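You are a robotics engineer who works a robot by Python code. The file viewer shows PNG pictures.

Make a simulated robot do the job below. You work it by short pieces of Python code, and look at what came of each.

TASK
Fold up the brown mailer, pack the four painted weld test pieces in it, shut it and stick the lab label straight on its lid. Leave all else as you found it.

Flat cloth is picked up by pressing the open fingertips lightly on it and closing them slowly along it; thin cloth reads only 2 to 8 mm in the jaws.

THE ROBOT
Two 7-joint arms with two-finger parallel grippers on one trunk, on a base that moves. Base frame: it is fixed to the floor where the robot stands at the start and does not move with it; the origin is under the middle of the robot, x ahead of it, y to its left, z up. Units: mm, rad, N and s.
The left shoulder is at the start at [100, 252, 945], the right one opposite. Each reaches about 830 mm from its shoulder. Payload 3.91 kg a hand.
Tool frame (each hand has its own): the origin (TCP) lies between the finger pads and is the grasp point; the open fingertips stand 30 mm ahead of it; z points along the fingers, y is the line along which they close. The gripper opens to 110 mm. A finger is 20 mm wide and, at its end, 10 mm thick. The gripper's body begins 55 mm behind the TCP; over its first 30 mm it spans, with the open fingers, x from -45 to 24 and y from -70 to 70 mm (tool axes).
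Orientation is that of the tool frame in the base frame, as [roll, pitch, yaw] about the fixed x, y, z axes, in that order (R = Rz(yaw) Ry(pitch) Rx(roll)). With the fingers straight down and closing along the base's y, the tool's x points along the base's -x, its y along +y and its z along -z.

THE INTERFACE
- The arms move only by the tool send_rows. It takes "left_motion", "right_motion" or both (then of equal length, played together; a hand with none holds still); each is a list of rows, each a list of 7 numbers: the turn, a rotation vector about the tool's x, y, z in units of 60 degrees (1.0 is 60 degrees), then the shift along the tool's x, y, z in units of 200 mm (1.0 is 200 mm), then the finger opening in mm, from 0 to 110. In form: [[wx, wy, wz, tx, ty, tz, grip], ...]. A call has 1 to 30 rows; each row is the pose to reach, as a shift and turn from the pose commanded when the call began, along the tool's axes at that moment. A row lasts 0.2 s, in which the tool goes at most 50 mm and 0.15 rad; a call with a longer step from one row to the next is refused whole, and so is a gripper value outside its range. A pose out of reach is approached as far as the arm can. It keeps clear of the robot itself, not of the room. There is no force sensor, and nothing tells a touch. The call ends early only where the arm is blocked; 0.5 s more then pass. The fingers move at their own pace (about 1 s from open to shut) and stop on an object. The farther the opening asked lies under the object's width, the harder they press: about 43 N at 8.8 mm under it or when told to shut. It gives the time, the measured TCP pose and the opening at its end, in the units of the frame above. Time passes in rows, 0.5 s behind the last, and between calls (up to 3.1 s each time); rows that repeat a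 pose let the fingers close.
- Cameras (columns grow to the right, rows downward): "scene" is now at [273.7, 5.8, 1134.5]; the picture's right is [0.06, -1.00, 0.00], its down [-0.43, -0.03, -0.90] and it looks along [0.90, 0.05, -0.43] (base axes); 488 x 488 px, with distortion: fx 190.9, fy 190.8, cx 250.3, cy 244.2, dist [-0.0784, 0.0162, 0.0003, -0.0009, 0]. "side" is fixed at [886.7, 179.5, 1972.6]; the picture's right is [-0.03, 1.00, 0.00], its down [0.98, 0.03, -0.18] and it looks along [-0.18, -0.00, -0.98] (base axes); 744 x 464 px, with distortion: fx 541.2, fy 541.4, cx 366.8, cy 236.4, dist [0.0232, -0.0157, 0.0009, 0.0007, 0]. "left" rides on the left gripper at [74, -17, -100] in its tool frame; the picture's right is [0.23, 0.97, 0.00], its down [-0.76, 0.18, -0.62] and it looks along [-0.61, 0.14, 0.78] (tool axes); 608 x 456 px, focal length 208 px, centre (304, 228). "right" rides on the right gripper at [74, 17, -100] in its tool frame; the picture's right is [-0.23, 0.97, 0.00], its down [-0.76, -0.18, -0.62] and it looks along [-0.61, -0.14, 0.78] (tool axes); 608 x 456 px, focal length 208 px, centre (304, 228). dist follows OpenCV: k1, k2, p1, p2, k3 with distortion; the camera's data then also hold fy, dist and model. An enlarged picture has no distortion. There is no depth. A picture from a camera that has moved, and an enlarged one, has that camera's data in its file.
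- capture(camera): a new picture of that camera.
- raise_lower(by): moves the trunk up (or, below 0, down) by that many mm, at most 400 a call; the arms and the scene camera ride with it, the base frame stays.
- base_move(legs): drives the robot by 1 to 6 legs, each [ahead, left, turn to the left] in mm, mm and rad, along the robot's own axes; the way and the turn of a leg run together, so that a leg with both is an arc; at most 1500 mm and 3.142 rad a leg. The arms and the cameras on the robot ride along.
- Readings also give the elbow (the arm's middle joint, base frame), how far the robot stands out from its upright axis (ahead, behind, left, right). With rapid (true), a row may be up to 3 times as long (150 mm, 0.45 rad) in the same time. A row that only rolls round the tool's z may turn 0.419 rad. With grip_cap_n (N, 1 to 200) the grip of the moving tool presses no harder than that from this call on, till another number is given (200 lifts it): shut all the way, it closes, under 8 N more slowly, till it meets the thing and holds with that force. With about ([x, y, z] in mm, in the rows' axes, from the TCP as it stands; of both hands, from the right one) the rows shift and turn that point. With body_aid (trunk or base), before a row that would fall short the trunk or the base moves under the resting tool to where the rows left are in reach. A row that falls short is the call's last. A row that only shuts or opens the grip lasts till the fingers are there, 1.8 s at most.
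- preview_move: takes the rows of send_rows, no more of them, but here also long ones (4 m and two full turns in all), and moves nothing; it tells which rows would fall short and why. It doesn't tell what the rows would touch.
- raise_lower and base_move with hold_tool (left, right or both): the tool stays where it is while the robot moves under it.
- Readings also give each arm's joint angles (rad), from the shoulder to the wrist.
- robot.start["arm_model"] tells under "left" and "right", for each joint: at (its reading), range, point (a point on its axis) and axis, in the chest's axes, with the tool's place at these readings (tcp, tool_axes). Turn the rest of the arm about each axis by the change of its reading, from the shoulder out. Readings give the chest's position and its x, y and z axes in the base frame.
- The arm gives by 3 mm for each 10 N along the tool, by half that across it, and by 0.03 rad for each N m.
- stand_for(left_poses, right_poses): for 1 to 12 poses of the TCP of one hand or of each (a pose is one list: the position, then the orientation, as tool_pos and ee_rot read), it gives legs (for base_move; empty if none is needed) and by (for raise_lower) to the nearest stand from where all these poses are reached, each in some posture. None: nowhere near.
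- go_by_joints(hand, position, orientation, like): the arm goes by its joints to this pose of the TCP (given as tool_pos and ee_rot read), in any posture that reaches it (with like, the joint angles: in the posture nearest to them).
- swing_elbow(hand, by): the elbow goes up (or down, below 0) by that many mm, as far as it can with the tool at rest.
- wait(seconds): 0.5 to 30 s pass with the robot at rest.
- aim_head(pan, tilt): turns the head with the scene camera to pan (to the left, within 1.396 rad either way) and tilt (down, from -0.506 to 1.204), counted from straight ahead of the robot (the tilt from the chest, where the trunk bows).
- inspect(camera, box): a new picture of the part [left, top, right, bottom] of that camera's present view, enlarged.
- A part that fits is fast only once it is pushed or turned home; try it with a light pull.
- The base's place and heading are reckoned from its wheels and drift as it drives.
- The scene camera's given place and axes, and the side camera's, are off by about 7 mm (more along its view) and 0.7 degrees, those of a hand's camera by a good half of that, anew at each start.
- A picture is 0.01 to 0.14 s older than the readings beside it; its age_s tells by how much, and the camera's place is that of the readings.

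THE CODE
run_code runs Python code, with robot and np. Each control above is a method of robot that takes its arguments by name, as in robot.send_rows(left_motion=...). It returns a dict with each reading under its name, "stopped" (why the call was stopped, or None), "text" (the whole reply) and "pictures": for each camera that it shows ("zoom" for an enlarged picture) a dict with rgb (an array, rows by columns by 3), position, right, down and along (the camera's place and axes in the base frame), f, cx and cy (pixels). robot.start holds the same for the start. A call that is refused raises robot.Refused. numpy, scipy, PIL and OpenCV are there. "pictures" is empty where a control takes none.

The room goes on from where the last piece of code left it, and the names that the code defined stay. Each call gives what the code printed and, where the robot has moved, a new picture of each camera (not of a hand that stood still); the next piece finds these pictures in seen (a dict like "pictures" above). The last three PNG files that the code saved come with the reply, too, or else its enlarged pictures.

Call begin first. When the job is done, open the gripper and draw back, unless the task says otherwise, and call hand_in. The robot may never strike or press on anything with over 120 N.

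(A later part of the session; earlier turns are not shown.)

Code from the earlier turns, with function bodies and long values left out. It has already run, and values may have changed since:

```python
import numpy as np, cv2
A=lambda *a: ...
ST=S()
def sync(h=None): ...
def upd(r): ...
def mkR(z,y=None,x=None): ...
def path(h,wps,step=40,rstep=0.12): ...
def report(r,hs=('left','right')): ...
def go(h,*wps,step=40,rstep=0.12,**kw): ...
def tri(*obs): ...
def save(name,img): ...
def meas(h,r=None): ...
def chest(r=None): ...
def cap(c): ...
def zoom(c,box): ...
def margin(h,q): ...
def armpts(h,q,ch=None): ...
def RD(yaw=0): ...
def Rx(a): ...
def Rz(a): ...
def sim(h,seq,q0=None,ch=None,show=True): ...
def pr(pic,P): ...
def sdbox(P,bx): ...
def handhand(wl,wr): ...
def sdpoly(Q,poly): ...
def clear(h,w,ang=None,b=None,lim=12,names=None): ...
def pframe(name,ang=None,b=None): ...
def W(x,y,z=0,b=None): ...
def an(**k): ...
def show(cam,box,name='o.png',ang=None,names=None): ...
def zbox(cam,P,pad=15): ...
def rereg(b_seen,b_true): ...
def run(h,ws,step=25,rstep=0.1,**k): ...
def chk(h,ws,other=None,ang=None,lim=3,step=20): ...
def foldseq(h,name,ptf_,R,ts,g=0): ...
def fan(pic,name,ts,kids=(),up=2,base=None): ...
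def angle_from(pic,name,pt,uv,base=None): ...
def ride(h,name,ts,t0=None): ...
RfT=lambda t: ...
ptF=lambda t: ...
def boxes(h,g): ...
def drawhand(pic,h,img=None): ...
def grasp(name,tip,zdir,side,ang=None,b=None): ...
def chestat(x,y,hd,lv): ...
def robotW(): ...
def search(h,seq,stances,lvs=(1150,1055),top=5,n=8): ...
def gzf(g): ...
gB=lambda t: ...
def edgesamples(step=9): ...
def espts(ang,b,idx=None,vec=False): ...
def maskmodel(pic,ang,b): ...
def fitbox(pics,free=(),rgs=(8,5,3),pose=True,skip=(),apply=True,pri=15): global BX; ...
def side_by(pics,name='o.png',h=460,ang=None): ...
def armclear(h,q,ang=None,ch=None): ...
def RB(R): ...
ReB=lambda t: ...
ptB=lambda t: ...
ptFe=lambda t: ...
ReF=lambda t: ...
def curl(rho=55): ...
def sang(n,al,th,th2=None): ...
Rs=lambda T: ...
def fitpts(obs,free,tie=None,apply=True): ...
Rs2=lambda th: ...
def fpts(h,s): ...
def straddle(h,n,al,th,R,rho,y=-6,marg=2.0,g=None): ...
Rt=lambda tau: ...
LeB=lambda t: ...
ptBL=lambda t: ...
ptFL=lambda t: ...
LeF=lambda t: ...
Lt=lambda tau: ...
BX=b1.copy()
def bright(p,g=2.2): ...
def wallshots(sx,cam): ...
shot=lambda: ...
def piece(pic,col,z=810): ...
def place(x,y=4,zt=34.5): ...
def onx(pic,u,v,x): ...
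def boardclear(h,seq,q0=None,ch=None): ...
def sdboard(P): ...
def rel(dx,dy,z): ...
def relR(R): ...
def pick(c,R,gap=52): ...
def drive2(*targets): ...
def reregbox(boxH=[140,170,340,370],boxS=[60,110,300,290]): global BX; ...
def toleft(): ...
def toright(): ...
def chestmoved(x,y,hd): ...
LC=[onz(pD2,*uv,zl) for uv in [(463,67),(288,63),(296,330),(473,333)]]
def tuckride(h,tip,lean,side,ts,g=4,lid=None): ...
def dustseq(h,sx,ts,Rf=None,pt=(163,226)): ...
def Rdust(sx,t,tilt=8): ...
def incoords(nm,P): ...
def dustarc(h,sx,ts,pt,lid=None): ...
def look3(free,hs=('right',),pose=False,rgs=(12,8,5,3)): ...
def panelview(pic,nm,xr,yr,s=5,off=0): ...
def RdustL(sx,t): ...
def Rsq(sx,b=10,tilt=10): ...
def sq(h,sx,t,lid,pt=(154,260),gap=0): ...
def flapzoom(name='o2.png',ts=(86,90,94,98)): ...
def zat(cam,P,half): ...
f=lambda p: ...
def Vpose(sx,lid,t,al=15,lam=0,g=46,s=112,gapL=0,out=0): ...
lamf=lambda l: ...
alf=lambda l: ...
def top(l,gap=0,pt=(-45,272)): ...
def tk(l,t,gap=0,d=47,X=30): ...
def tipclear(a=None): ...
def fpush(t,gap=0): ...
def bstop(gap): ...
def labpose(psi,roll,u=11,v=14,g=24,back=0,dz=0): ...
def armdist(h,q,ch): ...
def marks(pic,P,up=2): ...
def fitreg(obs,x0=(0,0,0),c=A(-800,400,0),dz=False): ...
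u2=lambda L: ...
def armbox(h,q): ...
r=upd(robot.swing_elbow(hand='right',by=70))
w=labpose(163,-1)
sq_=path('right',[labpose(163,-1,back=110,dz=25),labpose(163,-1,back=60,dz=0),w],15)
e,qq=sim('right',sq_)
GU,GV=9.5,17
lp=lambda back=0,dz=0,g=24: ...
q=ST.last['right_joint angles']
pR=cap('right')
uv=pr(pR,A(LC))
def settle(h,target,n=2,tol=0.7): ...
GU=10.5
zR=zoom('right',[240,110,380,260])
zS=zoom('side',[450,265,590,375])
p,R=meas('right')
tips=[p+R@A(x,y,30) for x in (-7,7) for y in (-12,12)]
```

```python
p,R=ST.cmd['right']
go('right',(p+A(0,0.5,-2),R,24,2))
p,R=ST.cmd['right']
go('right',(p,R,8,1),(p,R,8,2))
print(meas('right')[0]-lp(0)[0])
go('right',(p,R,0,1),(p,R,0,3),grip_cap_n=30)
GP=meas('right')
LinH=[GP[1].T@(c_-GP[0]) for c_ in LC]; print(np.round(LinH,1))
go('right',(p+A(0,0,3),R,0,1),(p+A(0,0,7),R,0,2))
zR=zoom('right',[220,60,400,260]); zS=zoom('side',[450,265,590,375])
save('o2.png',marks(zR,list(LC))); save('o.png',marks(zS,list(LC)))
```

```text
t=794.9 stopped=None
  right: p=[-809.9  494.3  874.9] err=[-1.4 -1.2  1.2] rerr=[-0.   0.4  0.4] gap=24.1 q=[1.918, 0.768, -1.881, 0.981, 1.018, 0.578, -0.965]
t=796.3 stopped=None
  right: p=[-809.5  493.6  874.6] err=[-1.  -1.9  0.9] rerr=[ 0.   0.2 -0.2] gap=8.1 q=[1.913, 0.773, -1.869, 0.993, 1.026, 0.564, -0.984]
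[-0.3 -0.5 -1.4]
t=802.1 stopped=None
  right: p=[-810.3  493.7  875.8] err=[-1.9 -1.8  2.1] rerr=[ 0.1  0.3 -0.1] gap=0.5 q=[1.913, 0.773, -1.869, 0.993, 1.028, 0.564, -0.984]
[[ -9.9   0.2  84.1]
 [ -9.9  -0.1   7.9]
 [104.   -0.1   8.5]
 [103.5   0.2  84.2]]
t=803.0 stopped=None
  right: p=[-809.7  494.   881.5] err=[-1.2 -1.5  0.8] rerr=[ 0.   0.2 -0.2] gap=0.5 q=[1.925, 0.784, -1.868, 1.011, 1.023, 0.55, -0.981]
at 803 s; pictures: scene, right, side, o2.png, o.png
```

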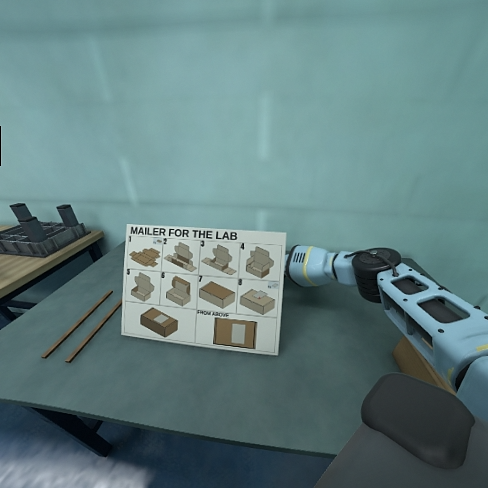

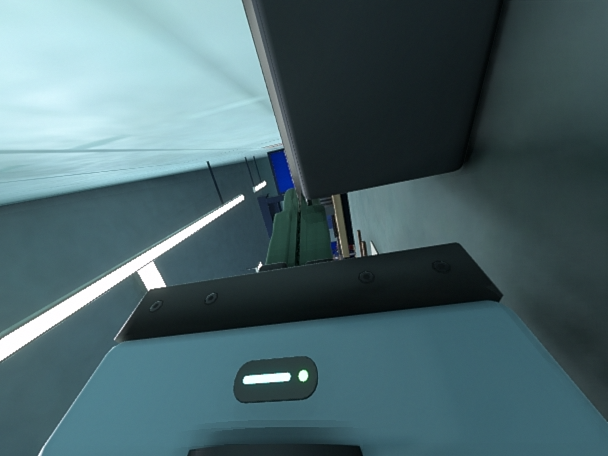

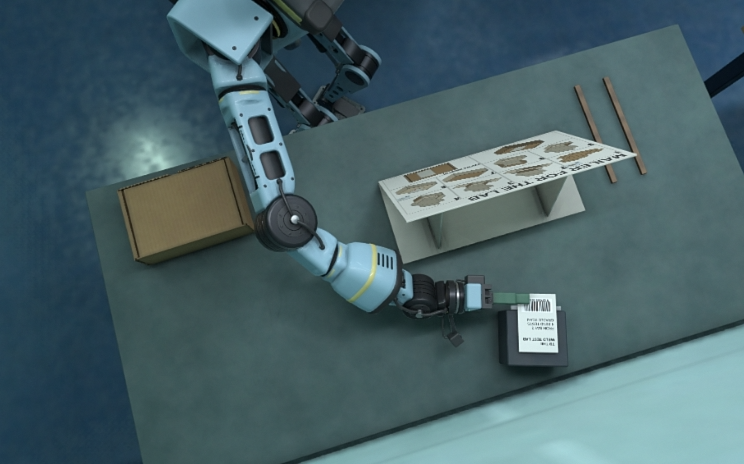

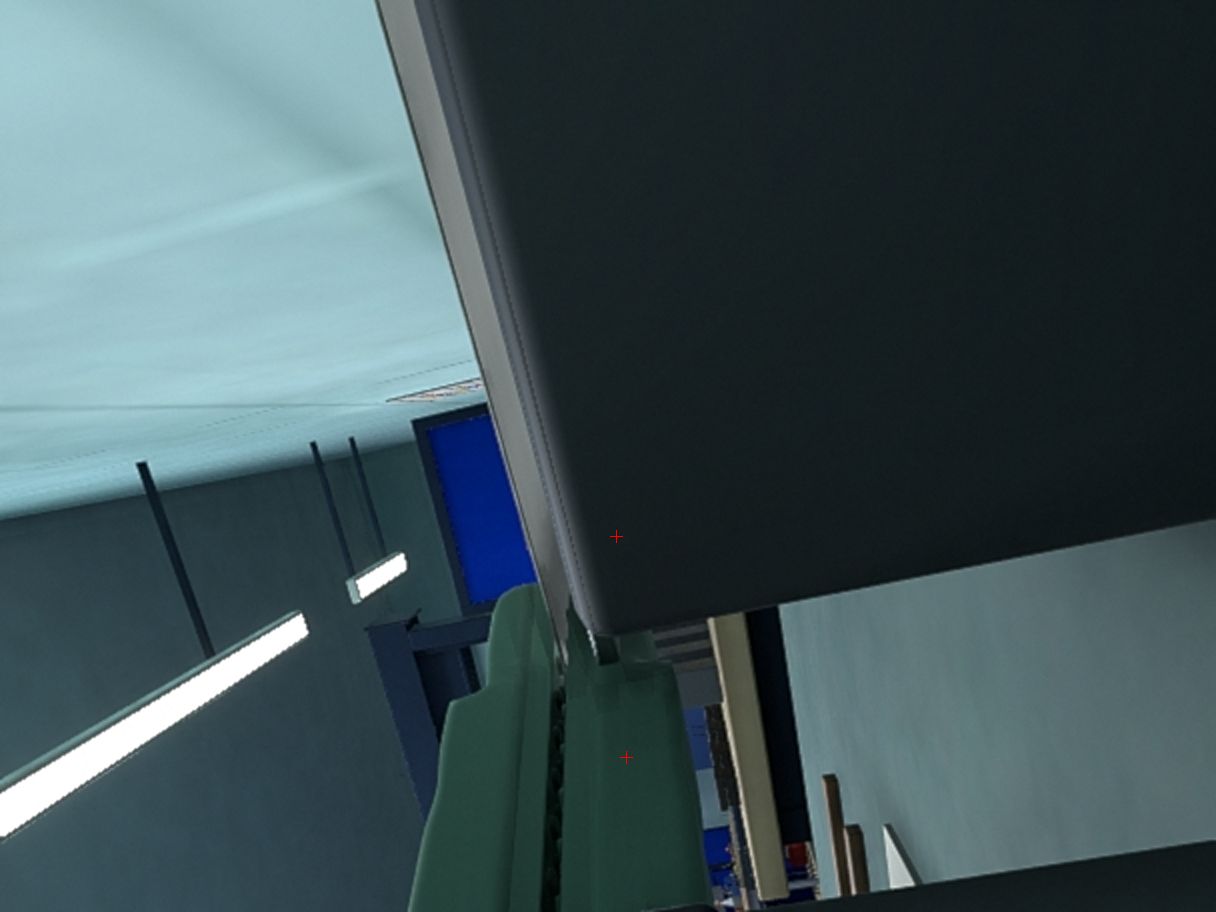

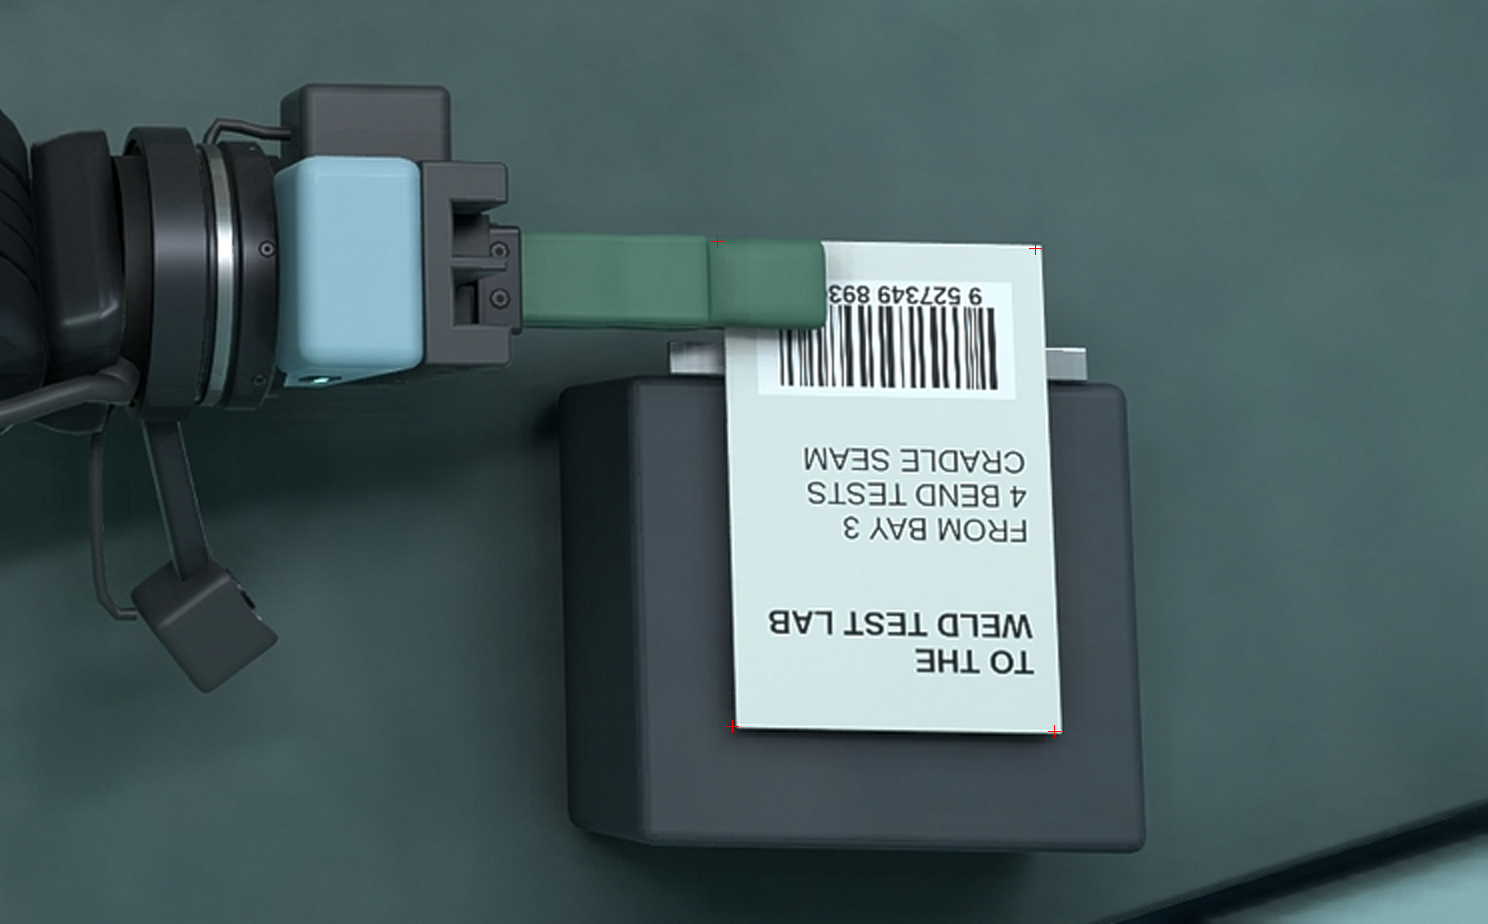

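```python
p,R=ST.cmd['right']
go('right',(p+A(0,0,15),R,0),(p+A(0,0,45),R,0),step=10)
def labW():
    p,R=meas('right'); return [p+R@l for l in LinH]
zR=cap('right'); zS=zoom('side',[450,265,590,375])
save('o2.png',marks(zR,labW())); save('o.png',marks(zS,labW()))
```

```text
t=804.4 stopped=None
  right: p=[-810.   492.9  926.4] err=[-1.5 -2.6  0.7] rerr=[ 0.   0.2 -0.2] gap=0.5 q=[2.011, 0.834, -1.857, 1.107, 0.99, 0.464, -0.941]
at 804 s; pictures: scene, right, side, o2.png, o.png
```

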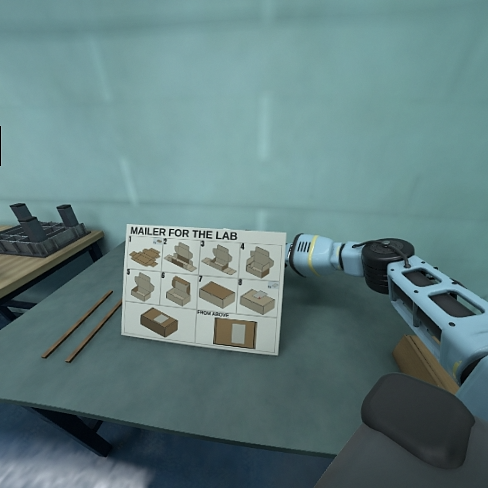

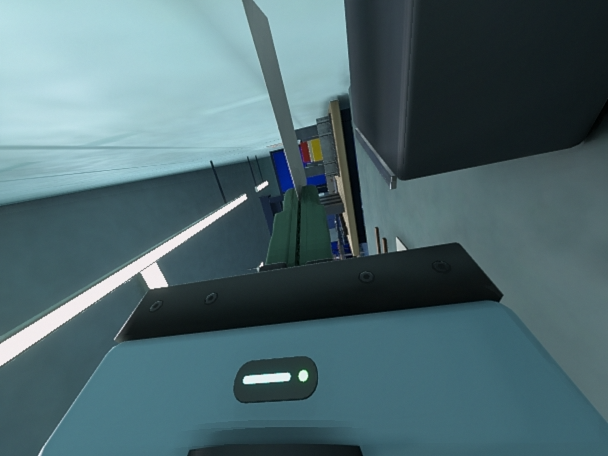

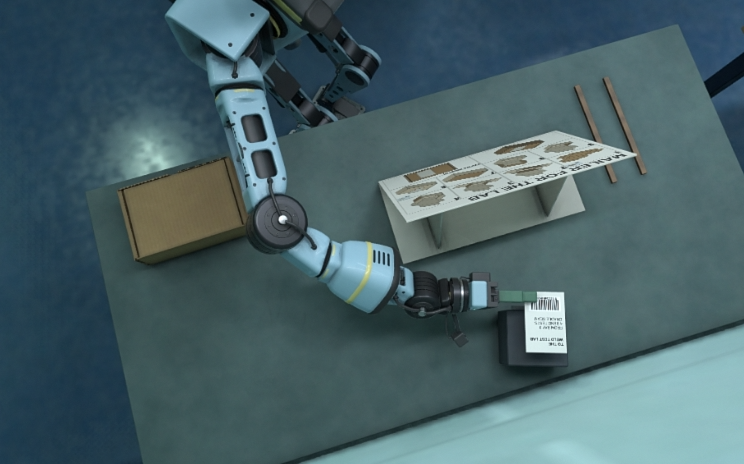

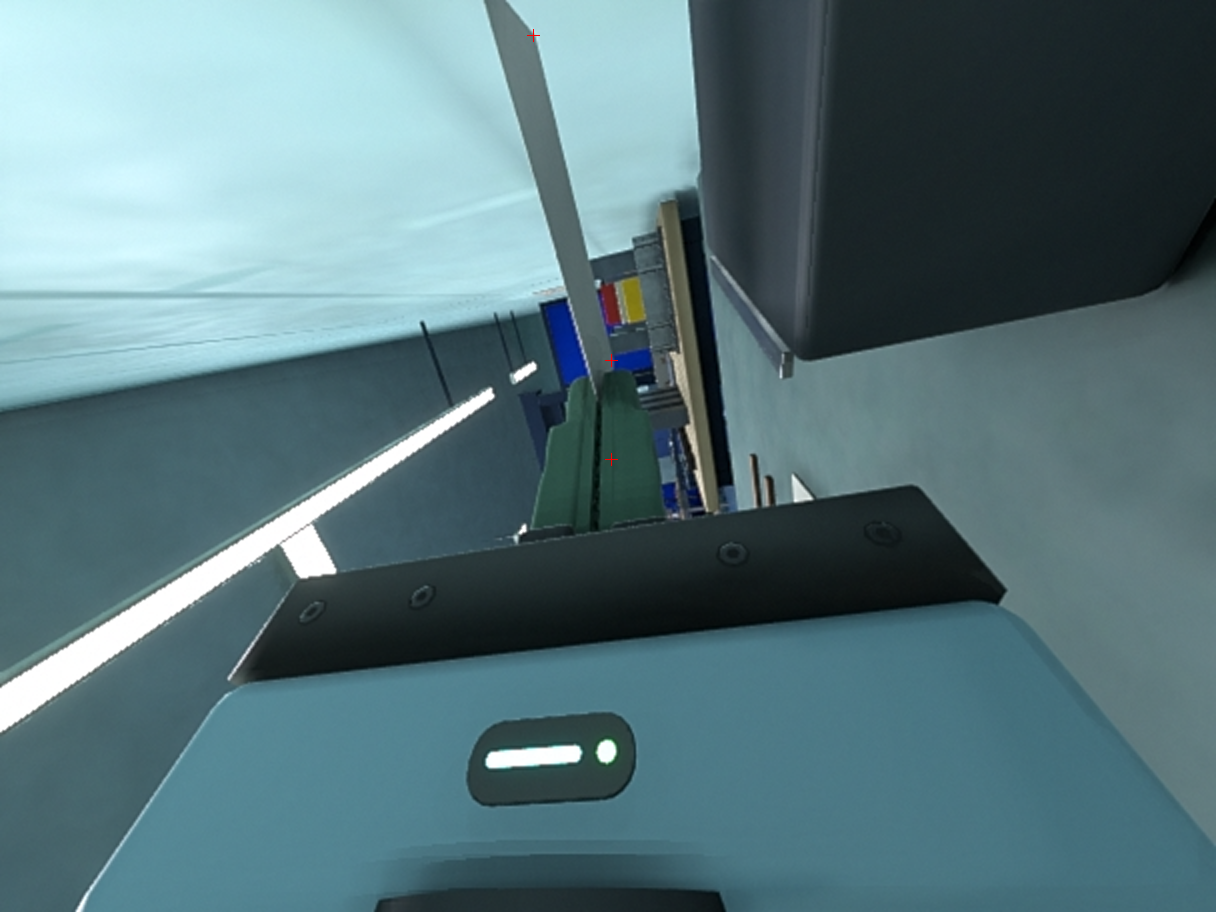

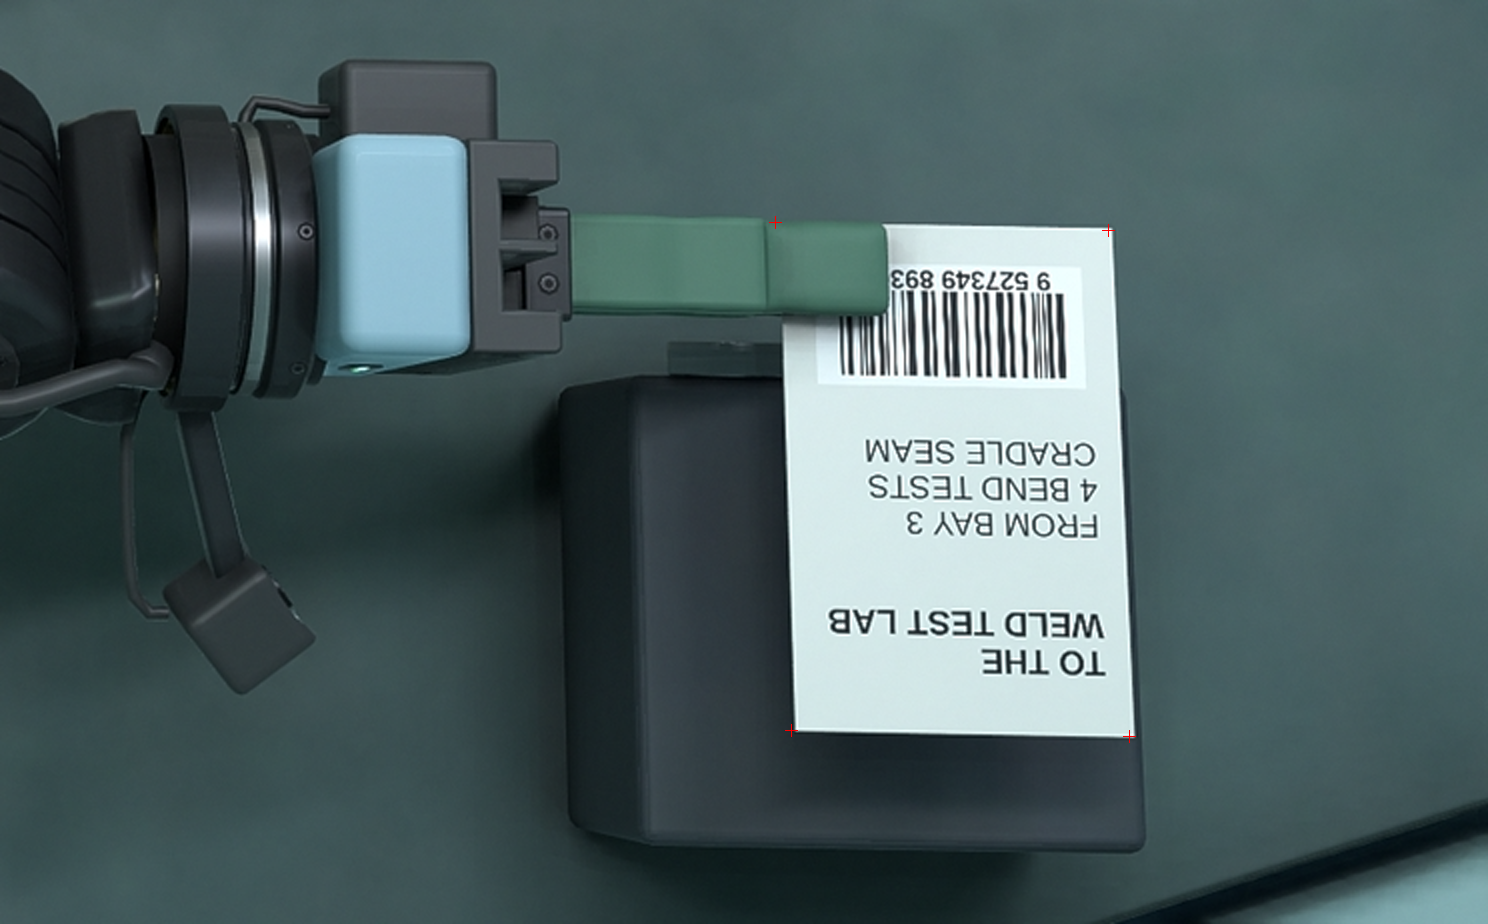

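```python
ws=[lp(80,75,0),lp(180,130,0),lp(280,215,0)]
sq_=path('right',ws,20); e,qq=sim('right',sq_); print([(armbox('right',q_),*np.round(armdist('right',q_,None))) for q_ in qq[::3]])
assert e<1 and min(armbox('right',q_) for q_ in qq)>30
run('right',ws,step=20)
r=upd(robot.raise_lower(by=55)); sync(); print(r['stopped'],chest()[0],ST.cmd['right'][0])
drive2((-565,-385,robotW()[2]))
drive2((-565,-385,0))
drive2((-170,-385,0))
upd(robot.aim_head(pan=0.1,tilt=0.68))
pS,pH=reregbox([150,220,330,380],[90,140,280,280]); print(robotW(),BX)
side_by([pH,pS])
```

```text
right worst err 0.0 min margins [0.89, 0.85, 0.73, 0.69, 1.91, 1.56, 2.07] end q [2.0, 1.72, -1.4, 1.83, -0.05, 0.45, 0.09]
[(101, np.float64(68.0), np.float64(81.0)), (95, np.float64(87.0), np.float64(96.0)), (98, np.float64(109.0), np.float64(119.0)), (104, np.float64(130.0), np.float64(146.0)), (113, np.float64(156.0), np.float64(175.0)), (123, np.float64(189.0), np.float64(206.0))]
t=809.2 stopped=None
  right: p=[-542.5  409.9 1088.9] err=[-0.5 -0.5 -2.1] rerr=[ 0.   0.2 -0.2] gap=0.5 q=[2.529, 1.723, -1.871, 1.829, -0.262, 0.45, 0.258]
None [-591.7 -267.3 1136.3] [-542.5  409.7 1145. ]
robot [-567.2 -388.5   40.9] None []
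robot [-567.7 -382.7   -0.5] None []
robot [-154.5 -390.8   -1.4] None []
box [-214.6  126.1    1.6] {} n [113] med 0.54
box [-199.   113.1    0.5] {} n [156] med 0.37
(np.float64(-160.37256046511368), np.float64(-376.81223007377184), np.float64(-0.2530747779034499)) [-214.6  126.1    1.6  803. ]
at 820 s; pictures: scene, right, left, side, o.png
```

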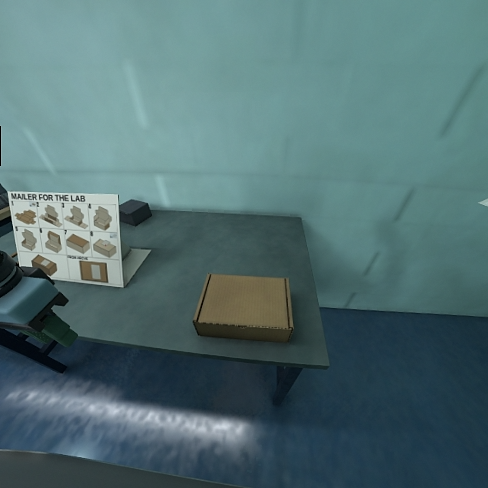

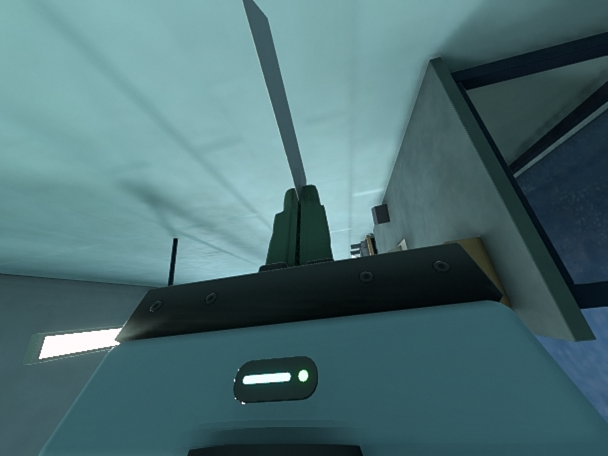

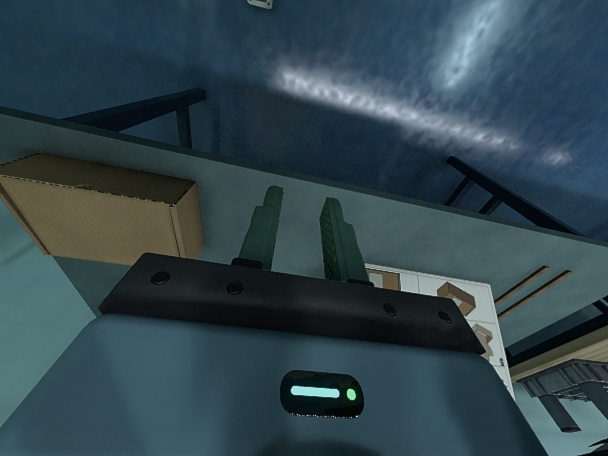

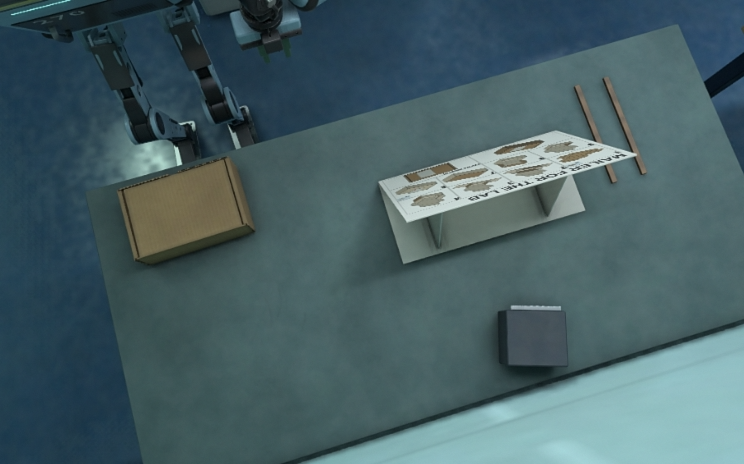

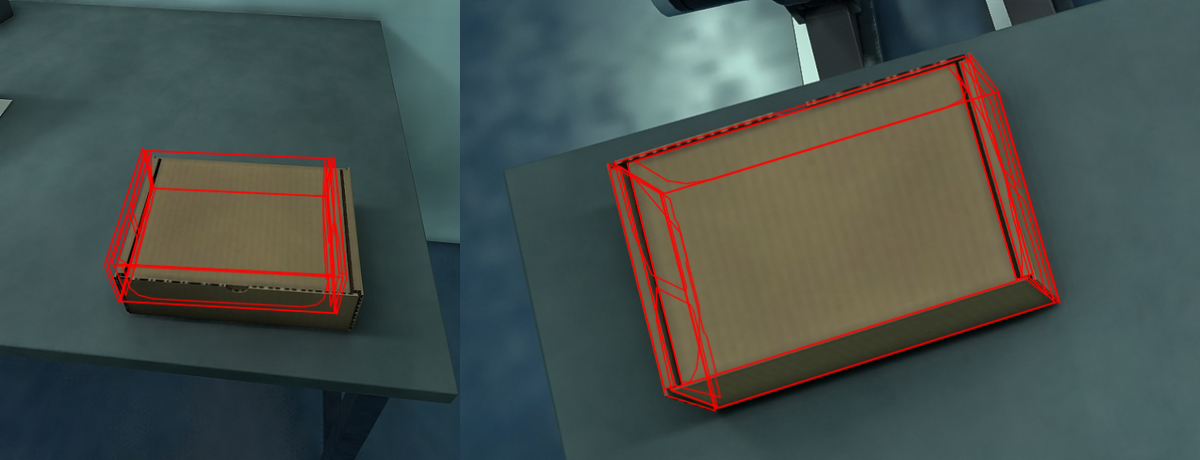

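```python
LX=23.0; ZL=81.6
def lplace(gam=15,dz=0,dy=0,dx=0,g=0,dyaw=0):
    c,s=np.cos(np.radians(gam)),np.sin(np.radians(gam))
    R=Rz(dyaw)@RB(mkR([-1,0,0],x=[0,c,-s])); be=(LinH[2]+LinH[3])/2
    return (W(LX+dx,57.2+dy,ZL+dz)-R@be,R,g)
w=lplace(); print(w[0],clear('right',w,lim=12))
p,R=ST.cmd['right']
ws=[(A(120,130,1090),lplace(0)[1]@Rx(0),0),lplace(15,dz=90,dx=40),lplace(15,dz=30)]
sq_=path('right',ws+[w,lplace(dz=3,dy=-35),lplace(dz=40,dy=-35,dx=100)],20); e,qq=sim('right',sq_)
print(min(armbox('right',q_) for q_ in qq),min(armdist('right',q_,None)[1] for q_ in qq))
chk('right',ws,lim=8)
assert e<1 and min(margin('right',q_).min() for q_ in qq)>0.1
run('right',ws,step=25,rstep=0.08)
def labshots(L=None):
    L=labW() if L is None else L
    zS=zoom('side',[100,140,280,280]); zH=zoom('scene',[190,250,310,370]); 
    save('o.png',marks(zS,L)); save('o2.png',marks(zH,L)); return zS,zH
zS,zH=labshots()
```

```text
[-144.    85.1  908.5] [(4.4, 'body', 'oR'), (5.8, 'body', 'bR'), (7.5, 'body', 'eFR'), (8.9, 'body', 'F'), (10.1, 'fin1', 'bR'), (10.9, 'body', 'iR'), (11.3, 'fin1', 'lid'), (11.5, 'fin1', 'iR'), (11.5, 'fin1', 'oR')]
right worst err 0.0 min margins [1.32, 0.89, 1.26, 0.58, 2.44, 0.76, 2.77] end q [1.29, 1.01, -1.17, 1.93, -0.33, 0.75, 0.09]
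91 66.69871665859597
right worst err 0.0 min margins [1.32, 0.89, 1.26, 0.62, 2.48, 0.76, 2.77] end q [1.41, 0.73, -1.31, 1.8, -0.39, 0.58, 0.13]
  near: {('body', 'oR'): 4.4, ('body', 'bR'): 5.8, ('body', 'eFR'): 7.5} hands: (315.0, 'body', 'tip-1')
t=826.1 stopped=None
  right: p=[-146.1   83.5  940. ] err=[-2.1 -1.6  1.5] rerr=[ 0.  -0.   0.1] gap=0.5 q=[1.463, 0.74, -1.37, 1.808, -0.309, 0.564, 0.075]
at 826 s; pictures: scene, right, side, o.png, o2.png
```

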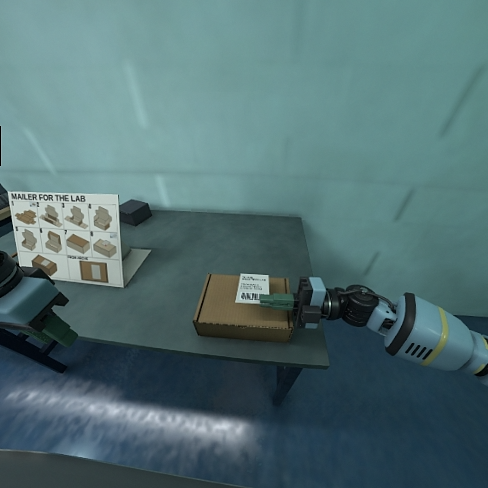

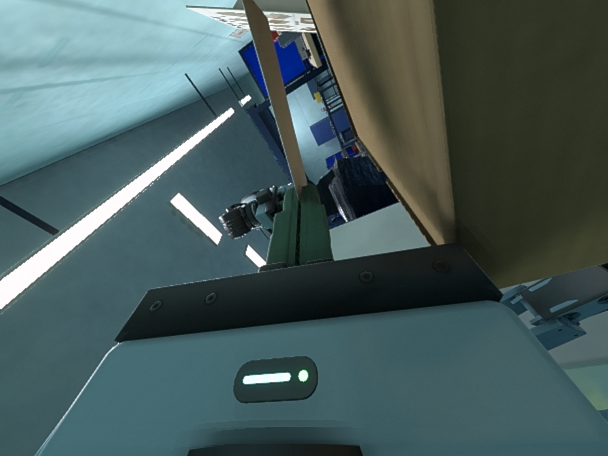

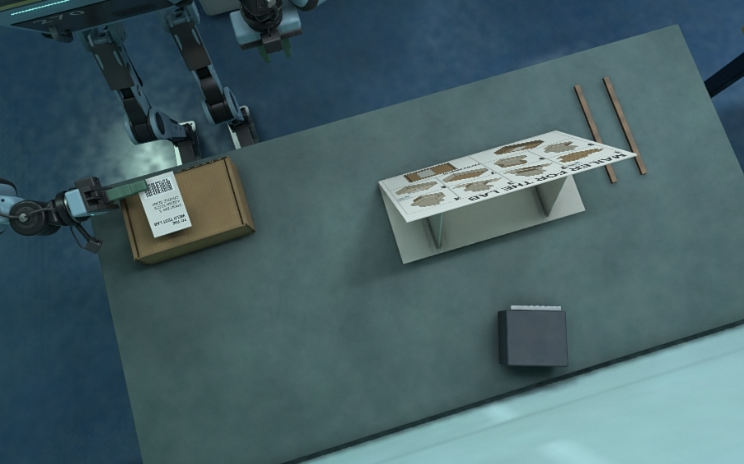

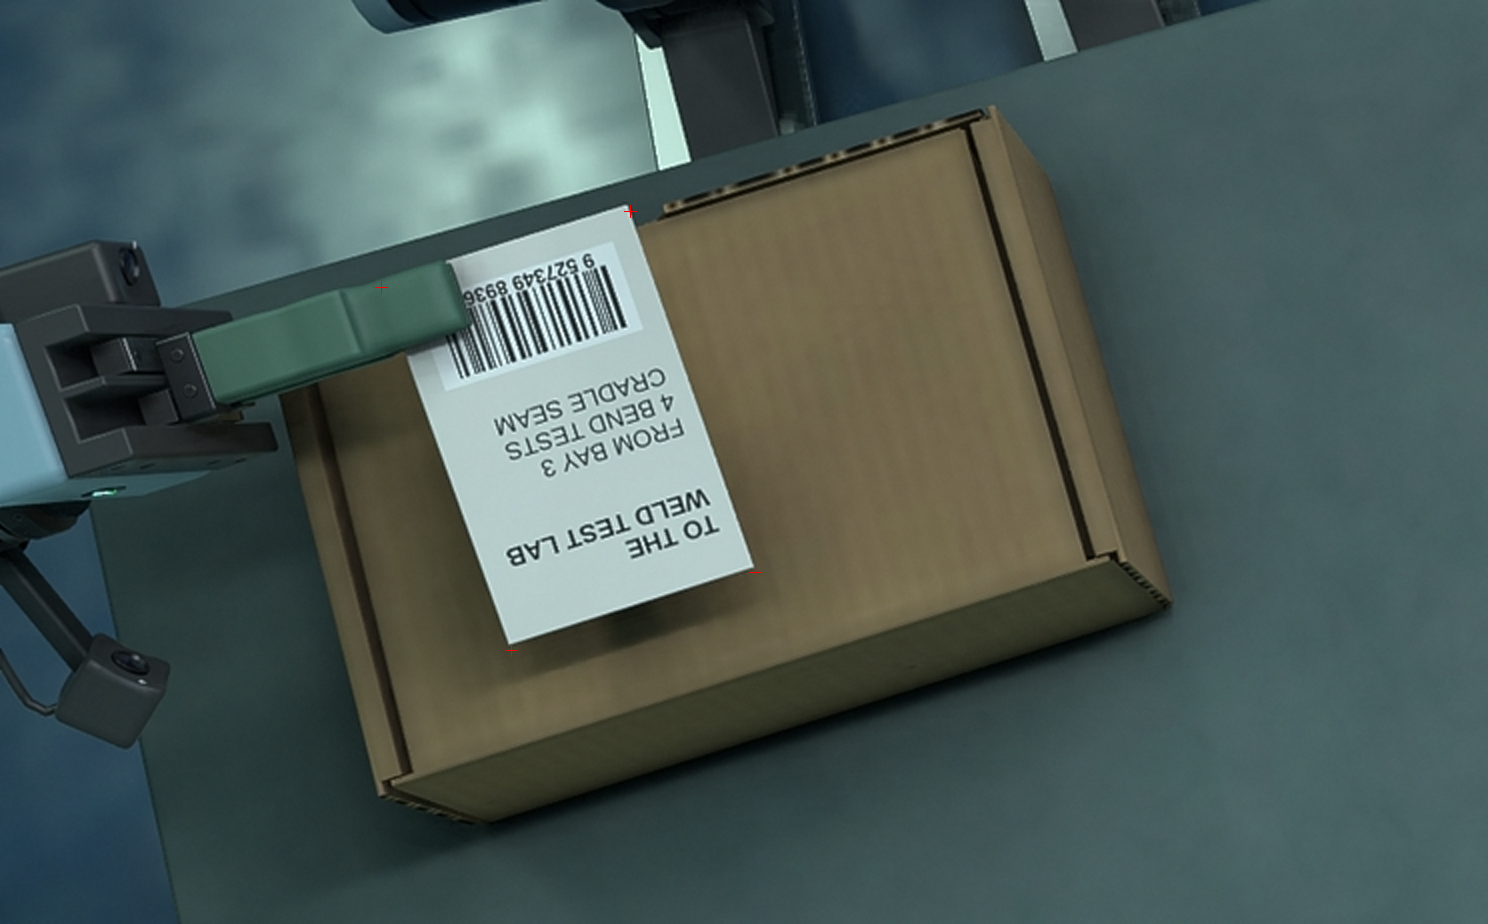

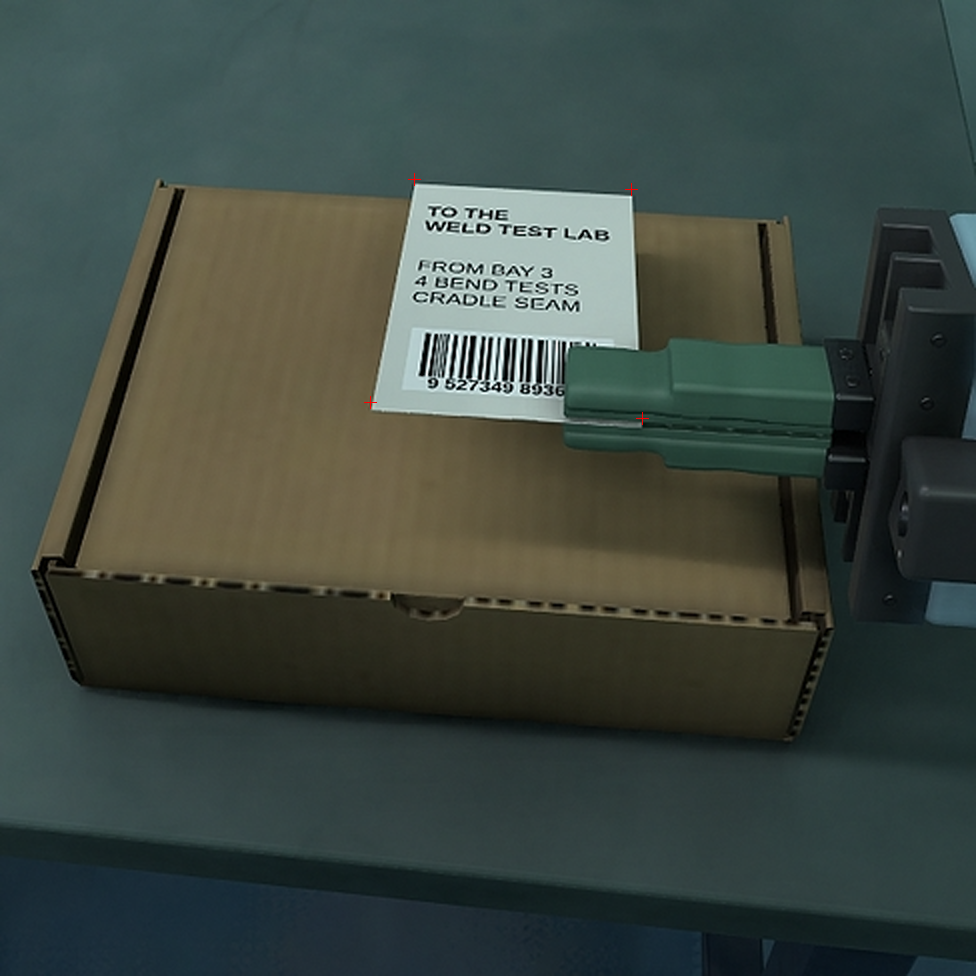

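```python
def inbox(P): return (A(P)-A(BX[0],BX[1],800))@Rz(BX[2])
obs={'FL':((627,205),(372,409),0),'BL':((753,567),(415,183),3),'BR':((510,644),(633,196),2)}
Lw=labW(); D=[]
for k,(a,b,i) in obs.items():
    P,e=tri((zS,*u2(a)),(zH,*u2(b))); print(k,inbox(P).round(1),e,'pred',inbox(Lw[i]).round(1)); D.append(inbox(P)-inbox(Lw[i]))
print(np.mean(D,0))
Rl=RB(RD(0))
def lhold(dz,X=LX-2,Y=56,g=34): return (W(X,Y,ZL+30+dz),Rl,g)
wl=[(A(-400,80,1040),RD(0),34),lhold(110),lhold(70)]
chk('left',wl,lim=5); print(handhand(lhold(0),lplace()),handhand(lhold(0),lplace(dz=4,dy=-35,g=10)))
run('left',wl,step=30)
zL=cap('left'); save('o.png',marks(zL,labW()))
```

```text
FL [-16.3 -56.4 142. ] [0.1, 0.1] pred [-16.9 -54.4 142.3]
BL [-16.9  53.5 112.8] [0.1, 0.1] pred [-17.2  55.2 113.1]
BR [ 59.1  53.8 112.2] [0.4, 0.4] pred [ 58.5  55.9 113.3]
[ 0.5 -2.  -0.6]
left worst err 0.0 min margins [0.7, 0.62, 0.91, 0.08, 1.01, 0.03, 1.82] end q [2.2, 0.23, -1.66, 1.34, 1.72, -1.55, 1.14]
  near: {} hands: (67.8, 'body', 'body')
(53.0, 'body', 'body') (67.2, 'cam', 'body')
t=829.7 stopped=None
  left: p=[-196.1  183.1  981. ] err=[-0.9  0.4 -0.6] rerr=[ 0.1 -0.1 -0.2] gap=34.1 q=[2.059, 0.227, -1.436, 1.342, 1.545, -1.702, 1.145]
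at 830 s; pictures: scene, left, side, o.png
```

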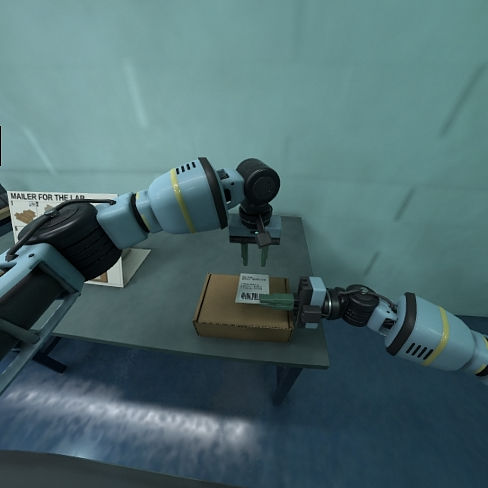

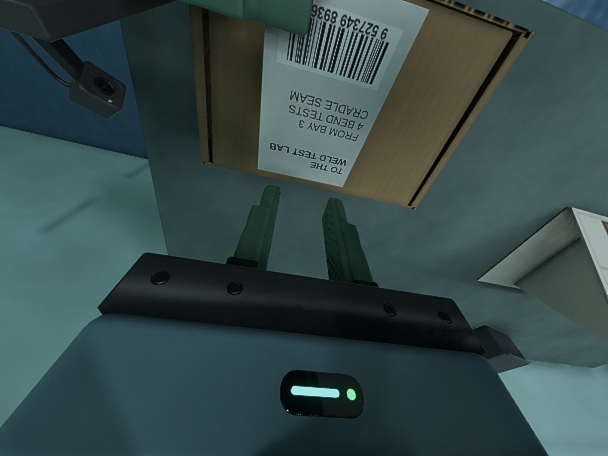

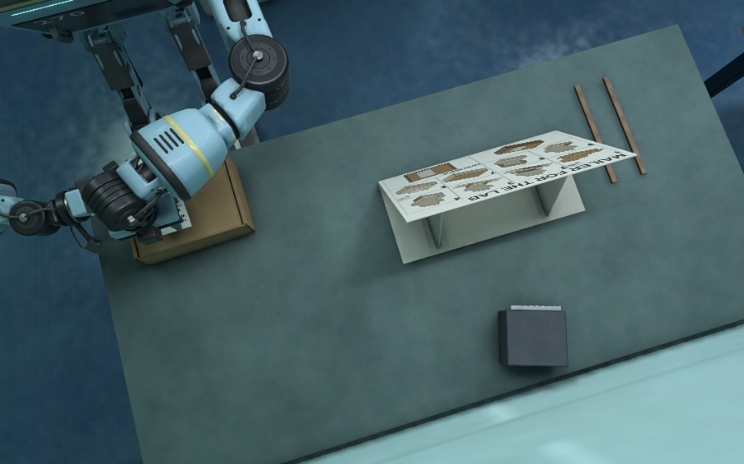

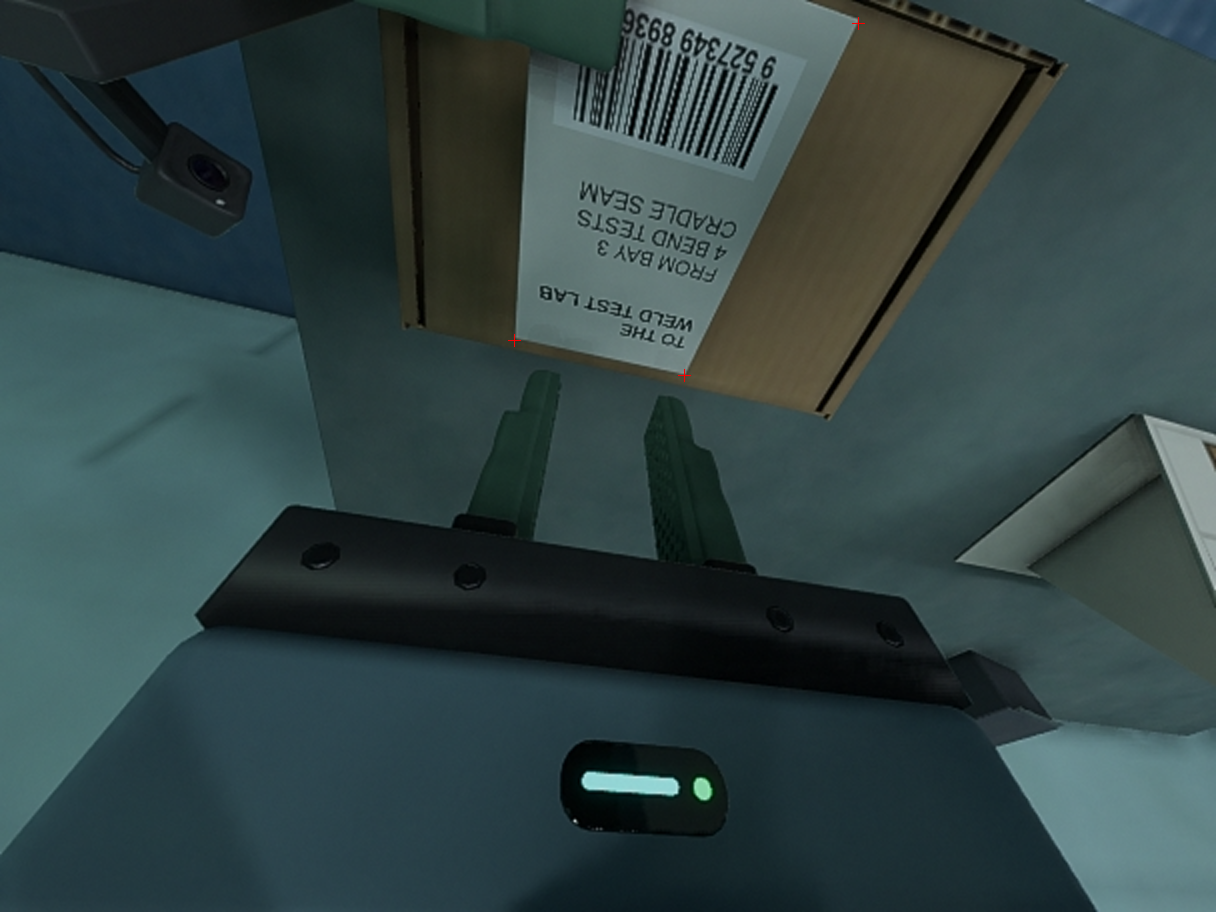

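```python
p,R=meas('right'); dW=Rz(BX[2])@np.mean(D,0); LinH=[l+R.T@dW for l in LinH]
run('right',[lplace(dz=18,dx=0.5,dy=0.8,dyaw=-0.25),lplace(dz=5,dx=0.5,dy=0.8,dyaw=-0.25)],step=6)
print([inbox(P).round(1) for P in labW()])
print(clear('right',(*meas('right'),0),lim=10))
run('left',[lhold(30)],step=15)
zL=zoom('left',[200,60,420,240]); zH=zoom('scene',[215,265,315,350]); zR=cap('right')
save('o.png',marks(zL,labW())); save('o2.png',marks(zH,labW()))
```

```text
t=831.0 stopped=None
  right: p=[-144.9   87.1  913. ] err=[-0.5 -0.6 -1.1] rerr=[ 0.  -0.   0.4] gap=0.5 q=[1.415, 0.716, -1.36, 1.751, -0.314, 0.599, 0.028]
[array([-15.1, -52.8, 114.7]), array([ 61.1, -52.5, 115.1]), array([60.3, 57.5, 85.7]), array([-15.4,  56.8,  85.5])]
[(3.5, 'body', 'oR'), (4.9, 'body', 'bR'), (6.6, 'body', 'eFR'), (8.1, 'body', 'F')]
t=832.0 stopped=None
  left: p=[-197.3  182.3  941.4] err=[-2.1 -0.4 -0.2] rerr=[ 0.1 -0.1 -0.2] gap=34.1 q=[2.0, 0.232, -1.48, 1.354, 1.504, -1.634, 1.147]
at 832 s; pictures: scene, right, left, side, o.png, o2.png
```

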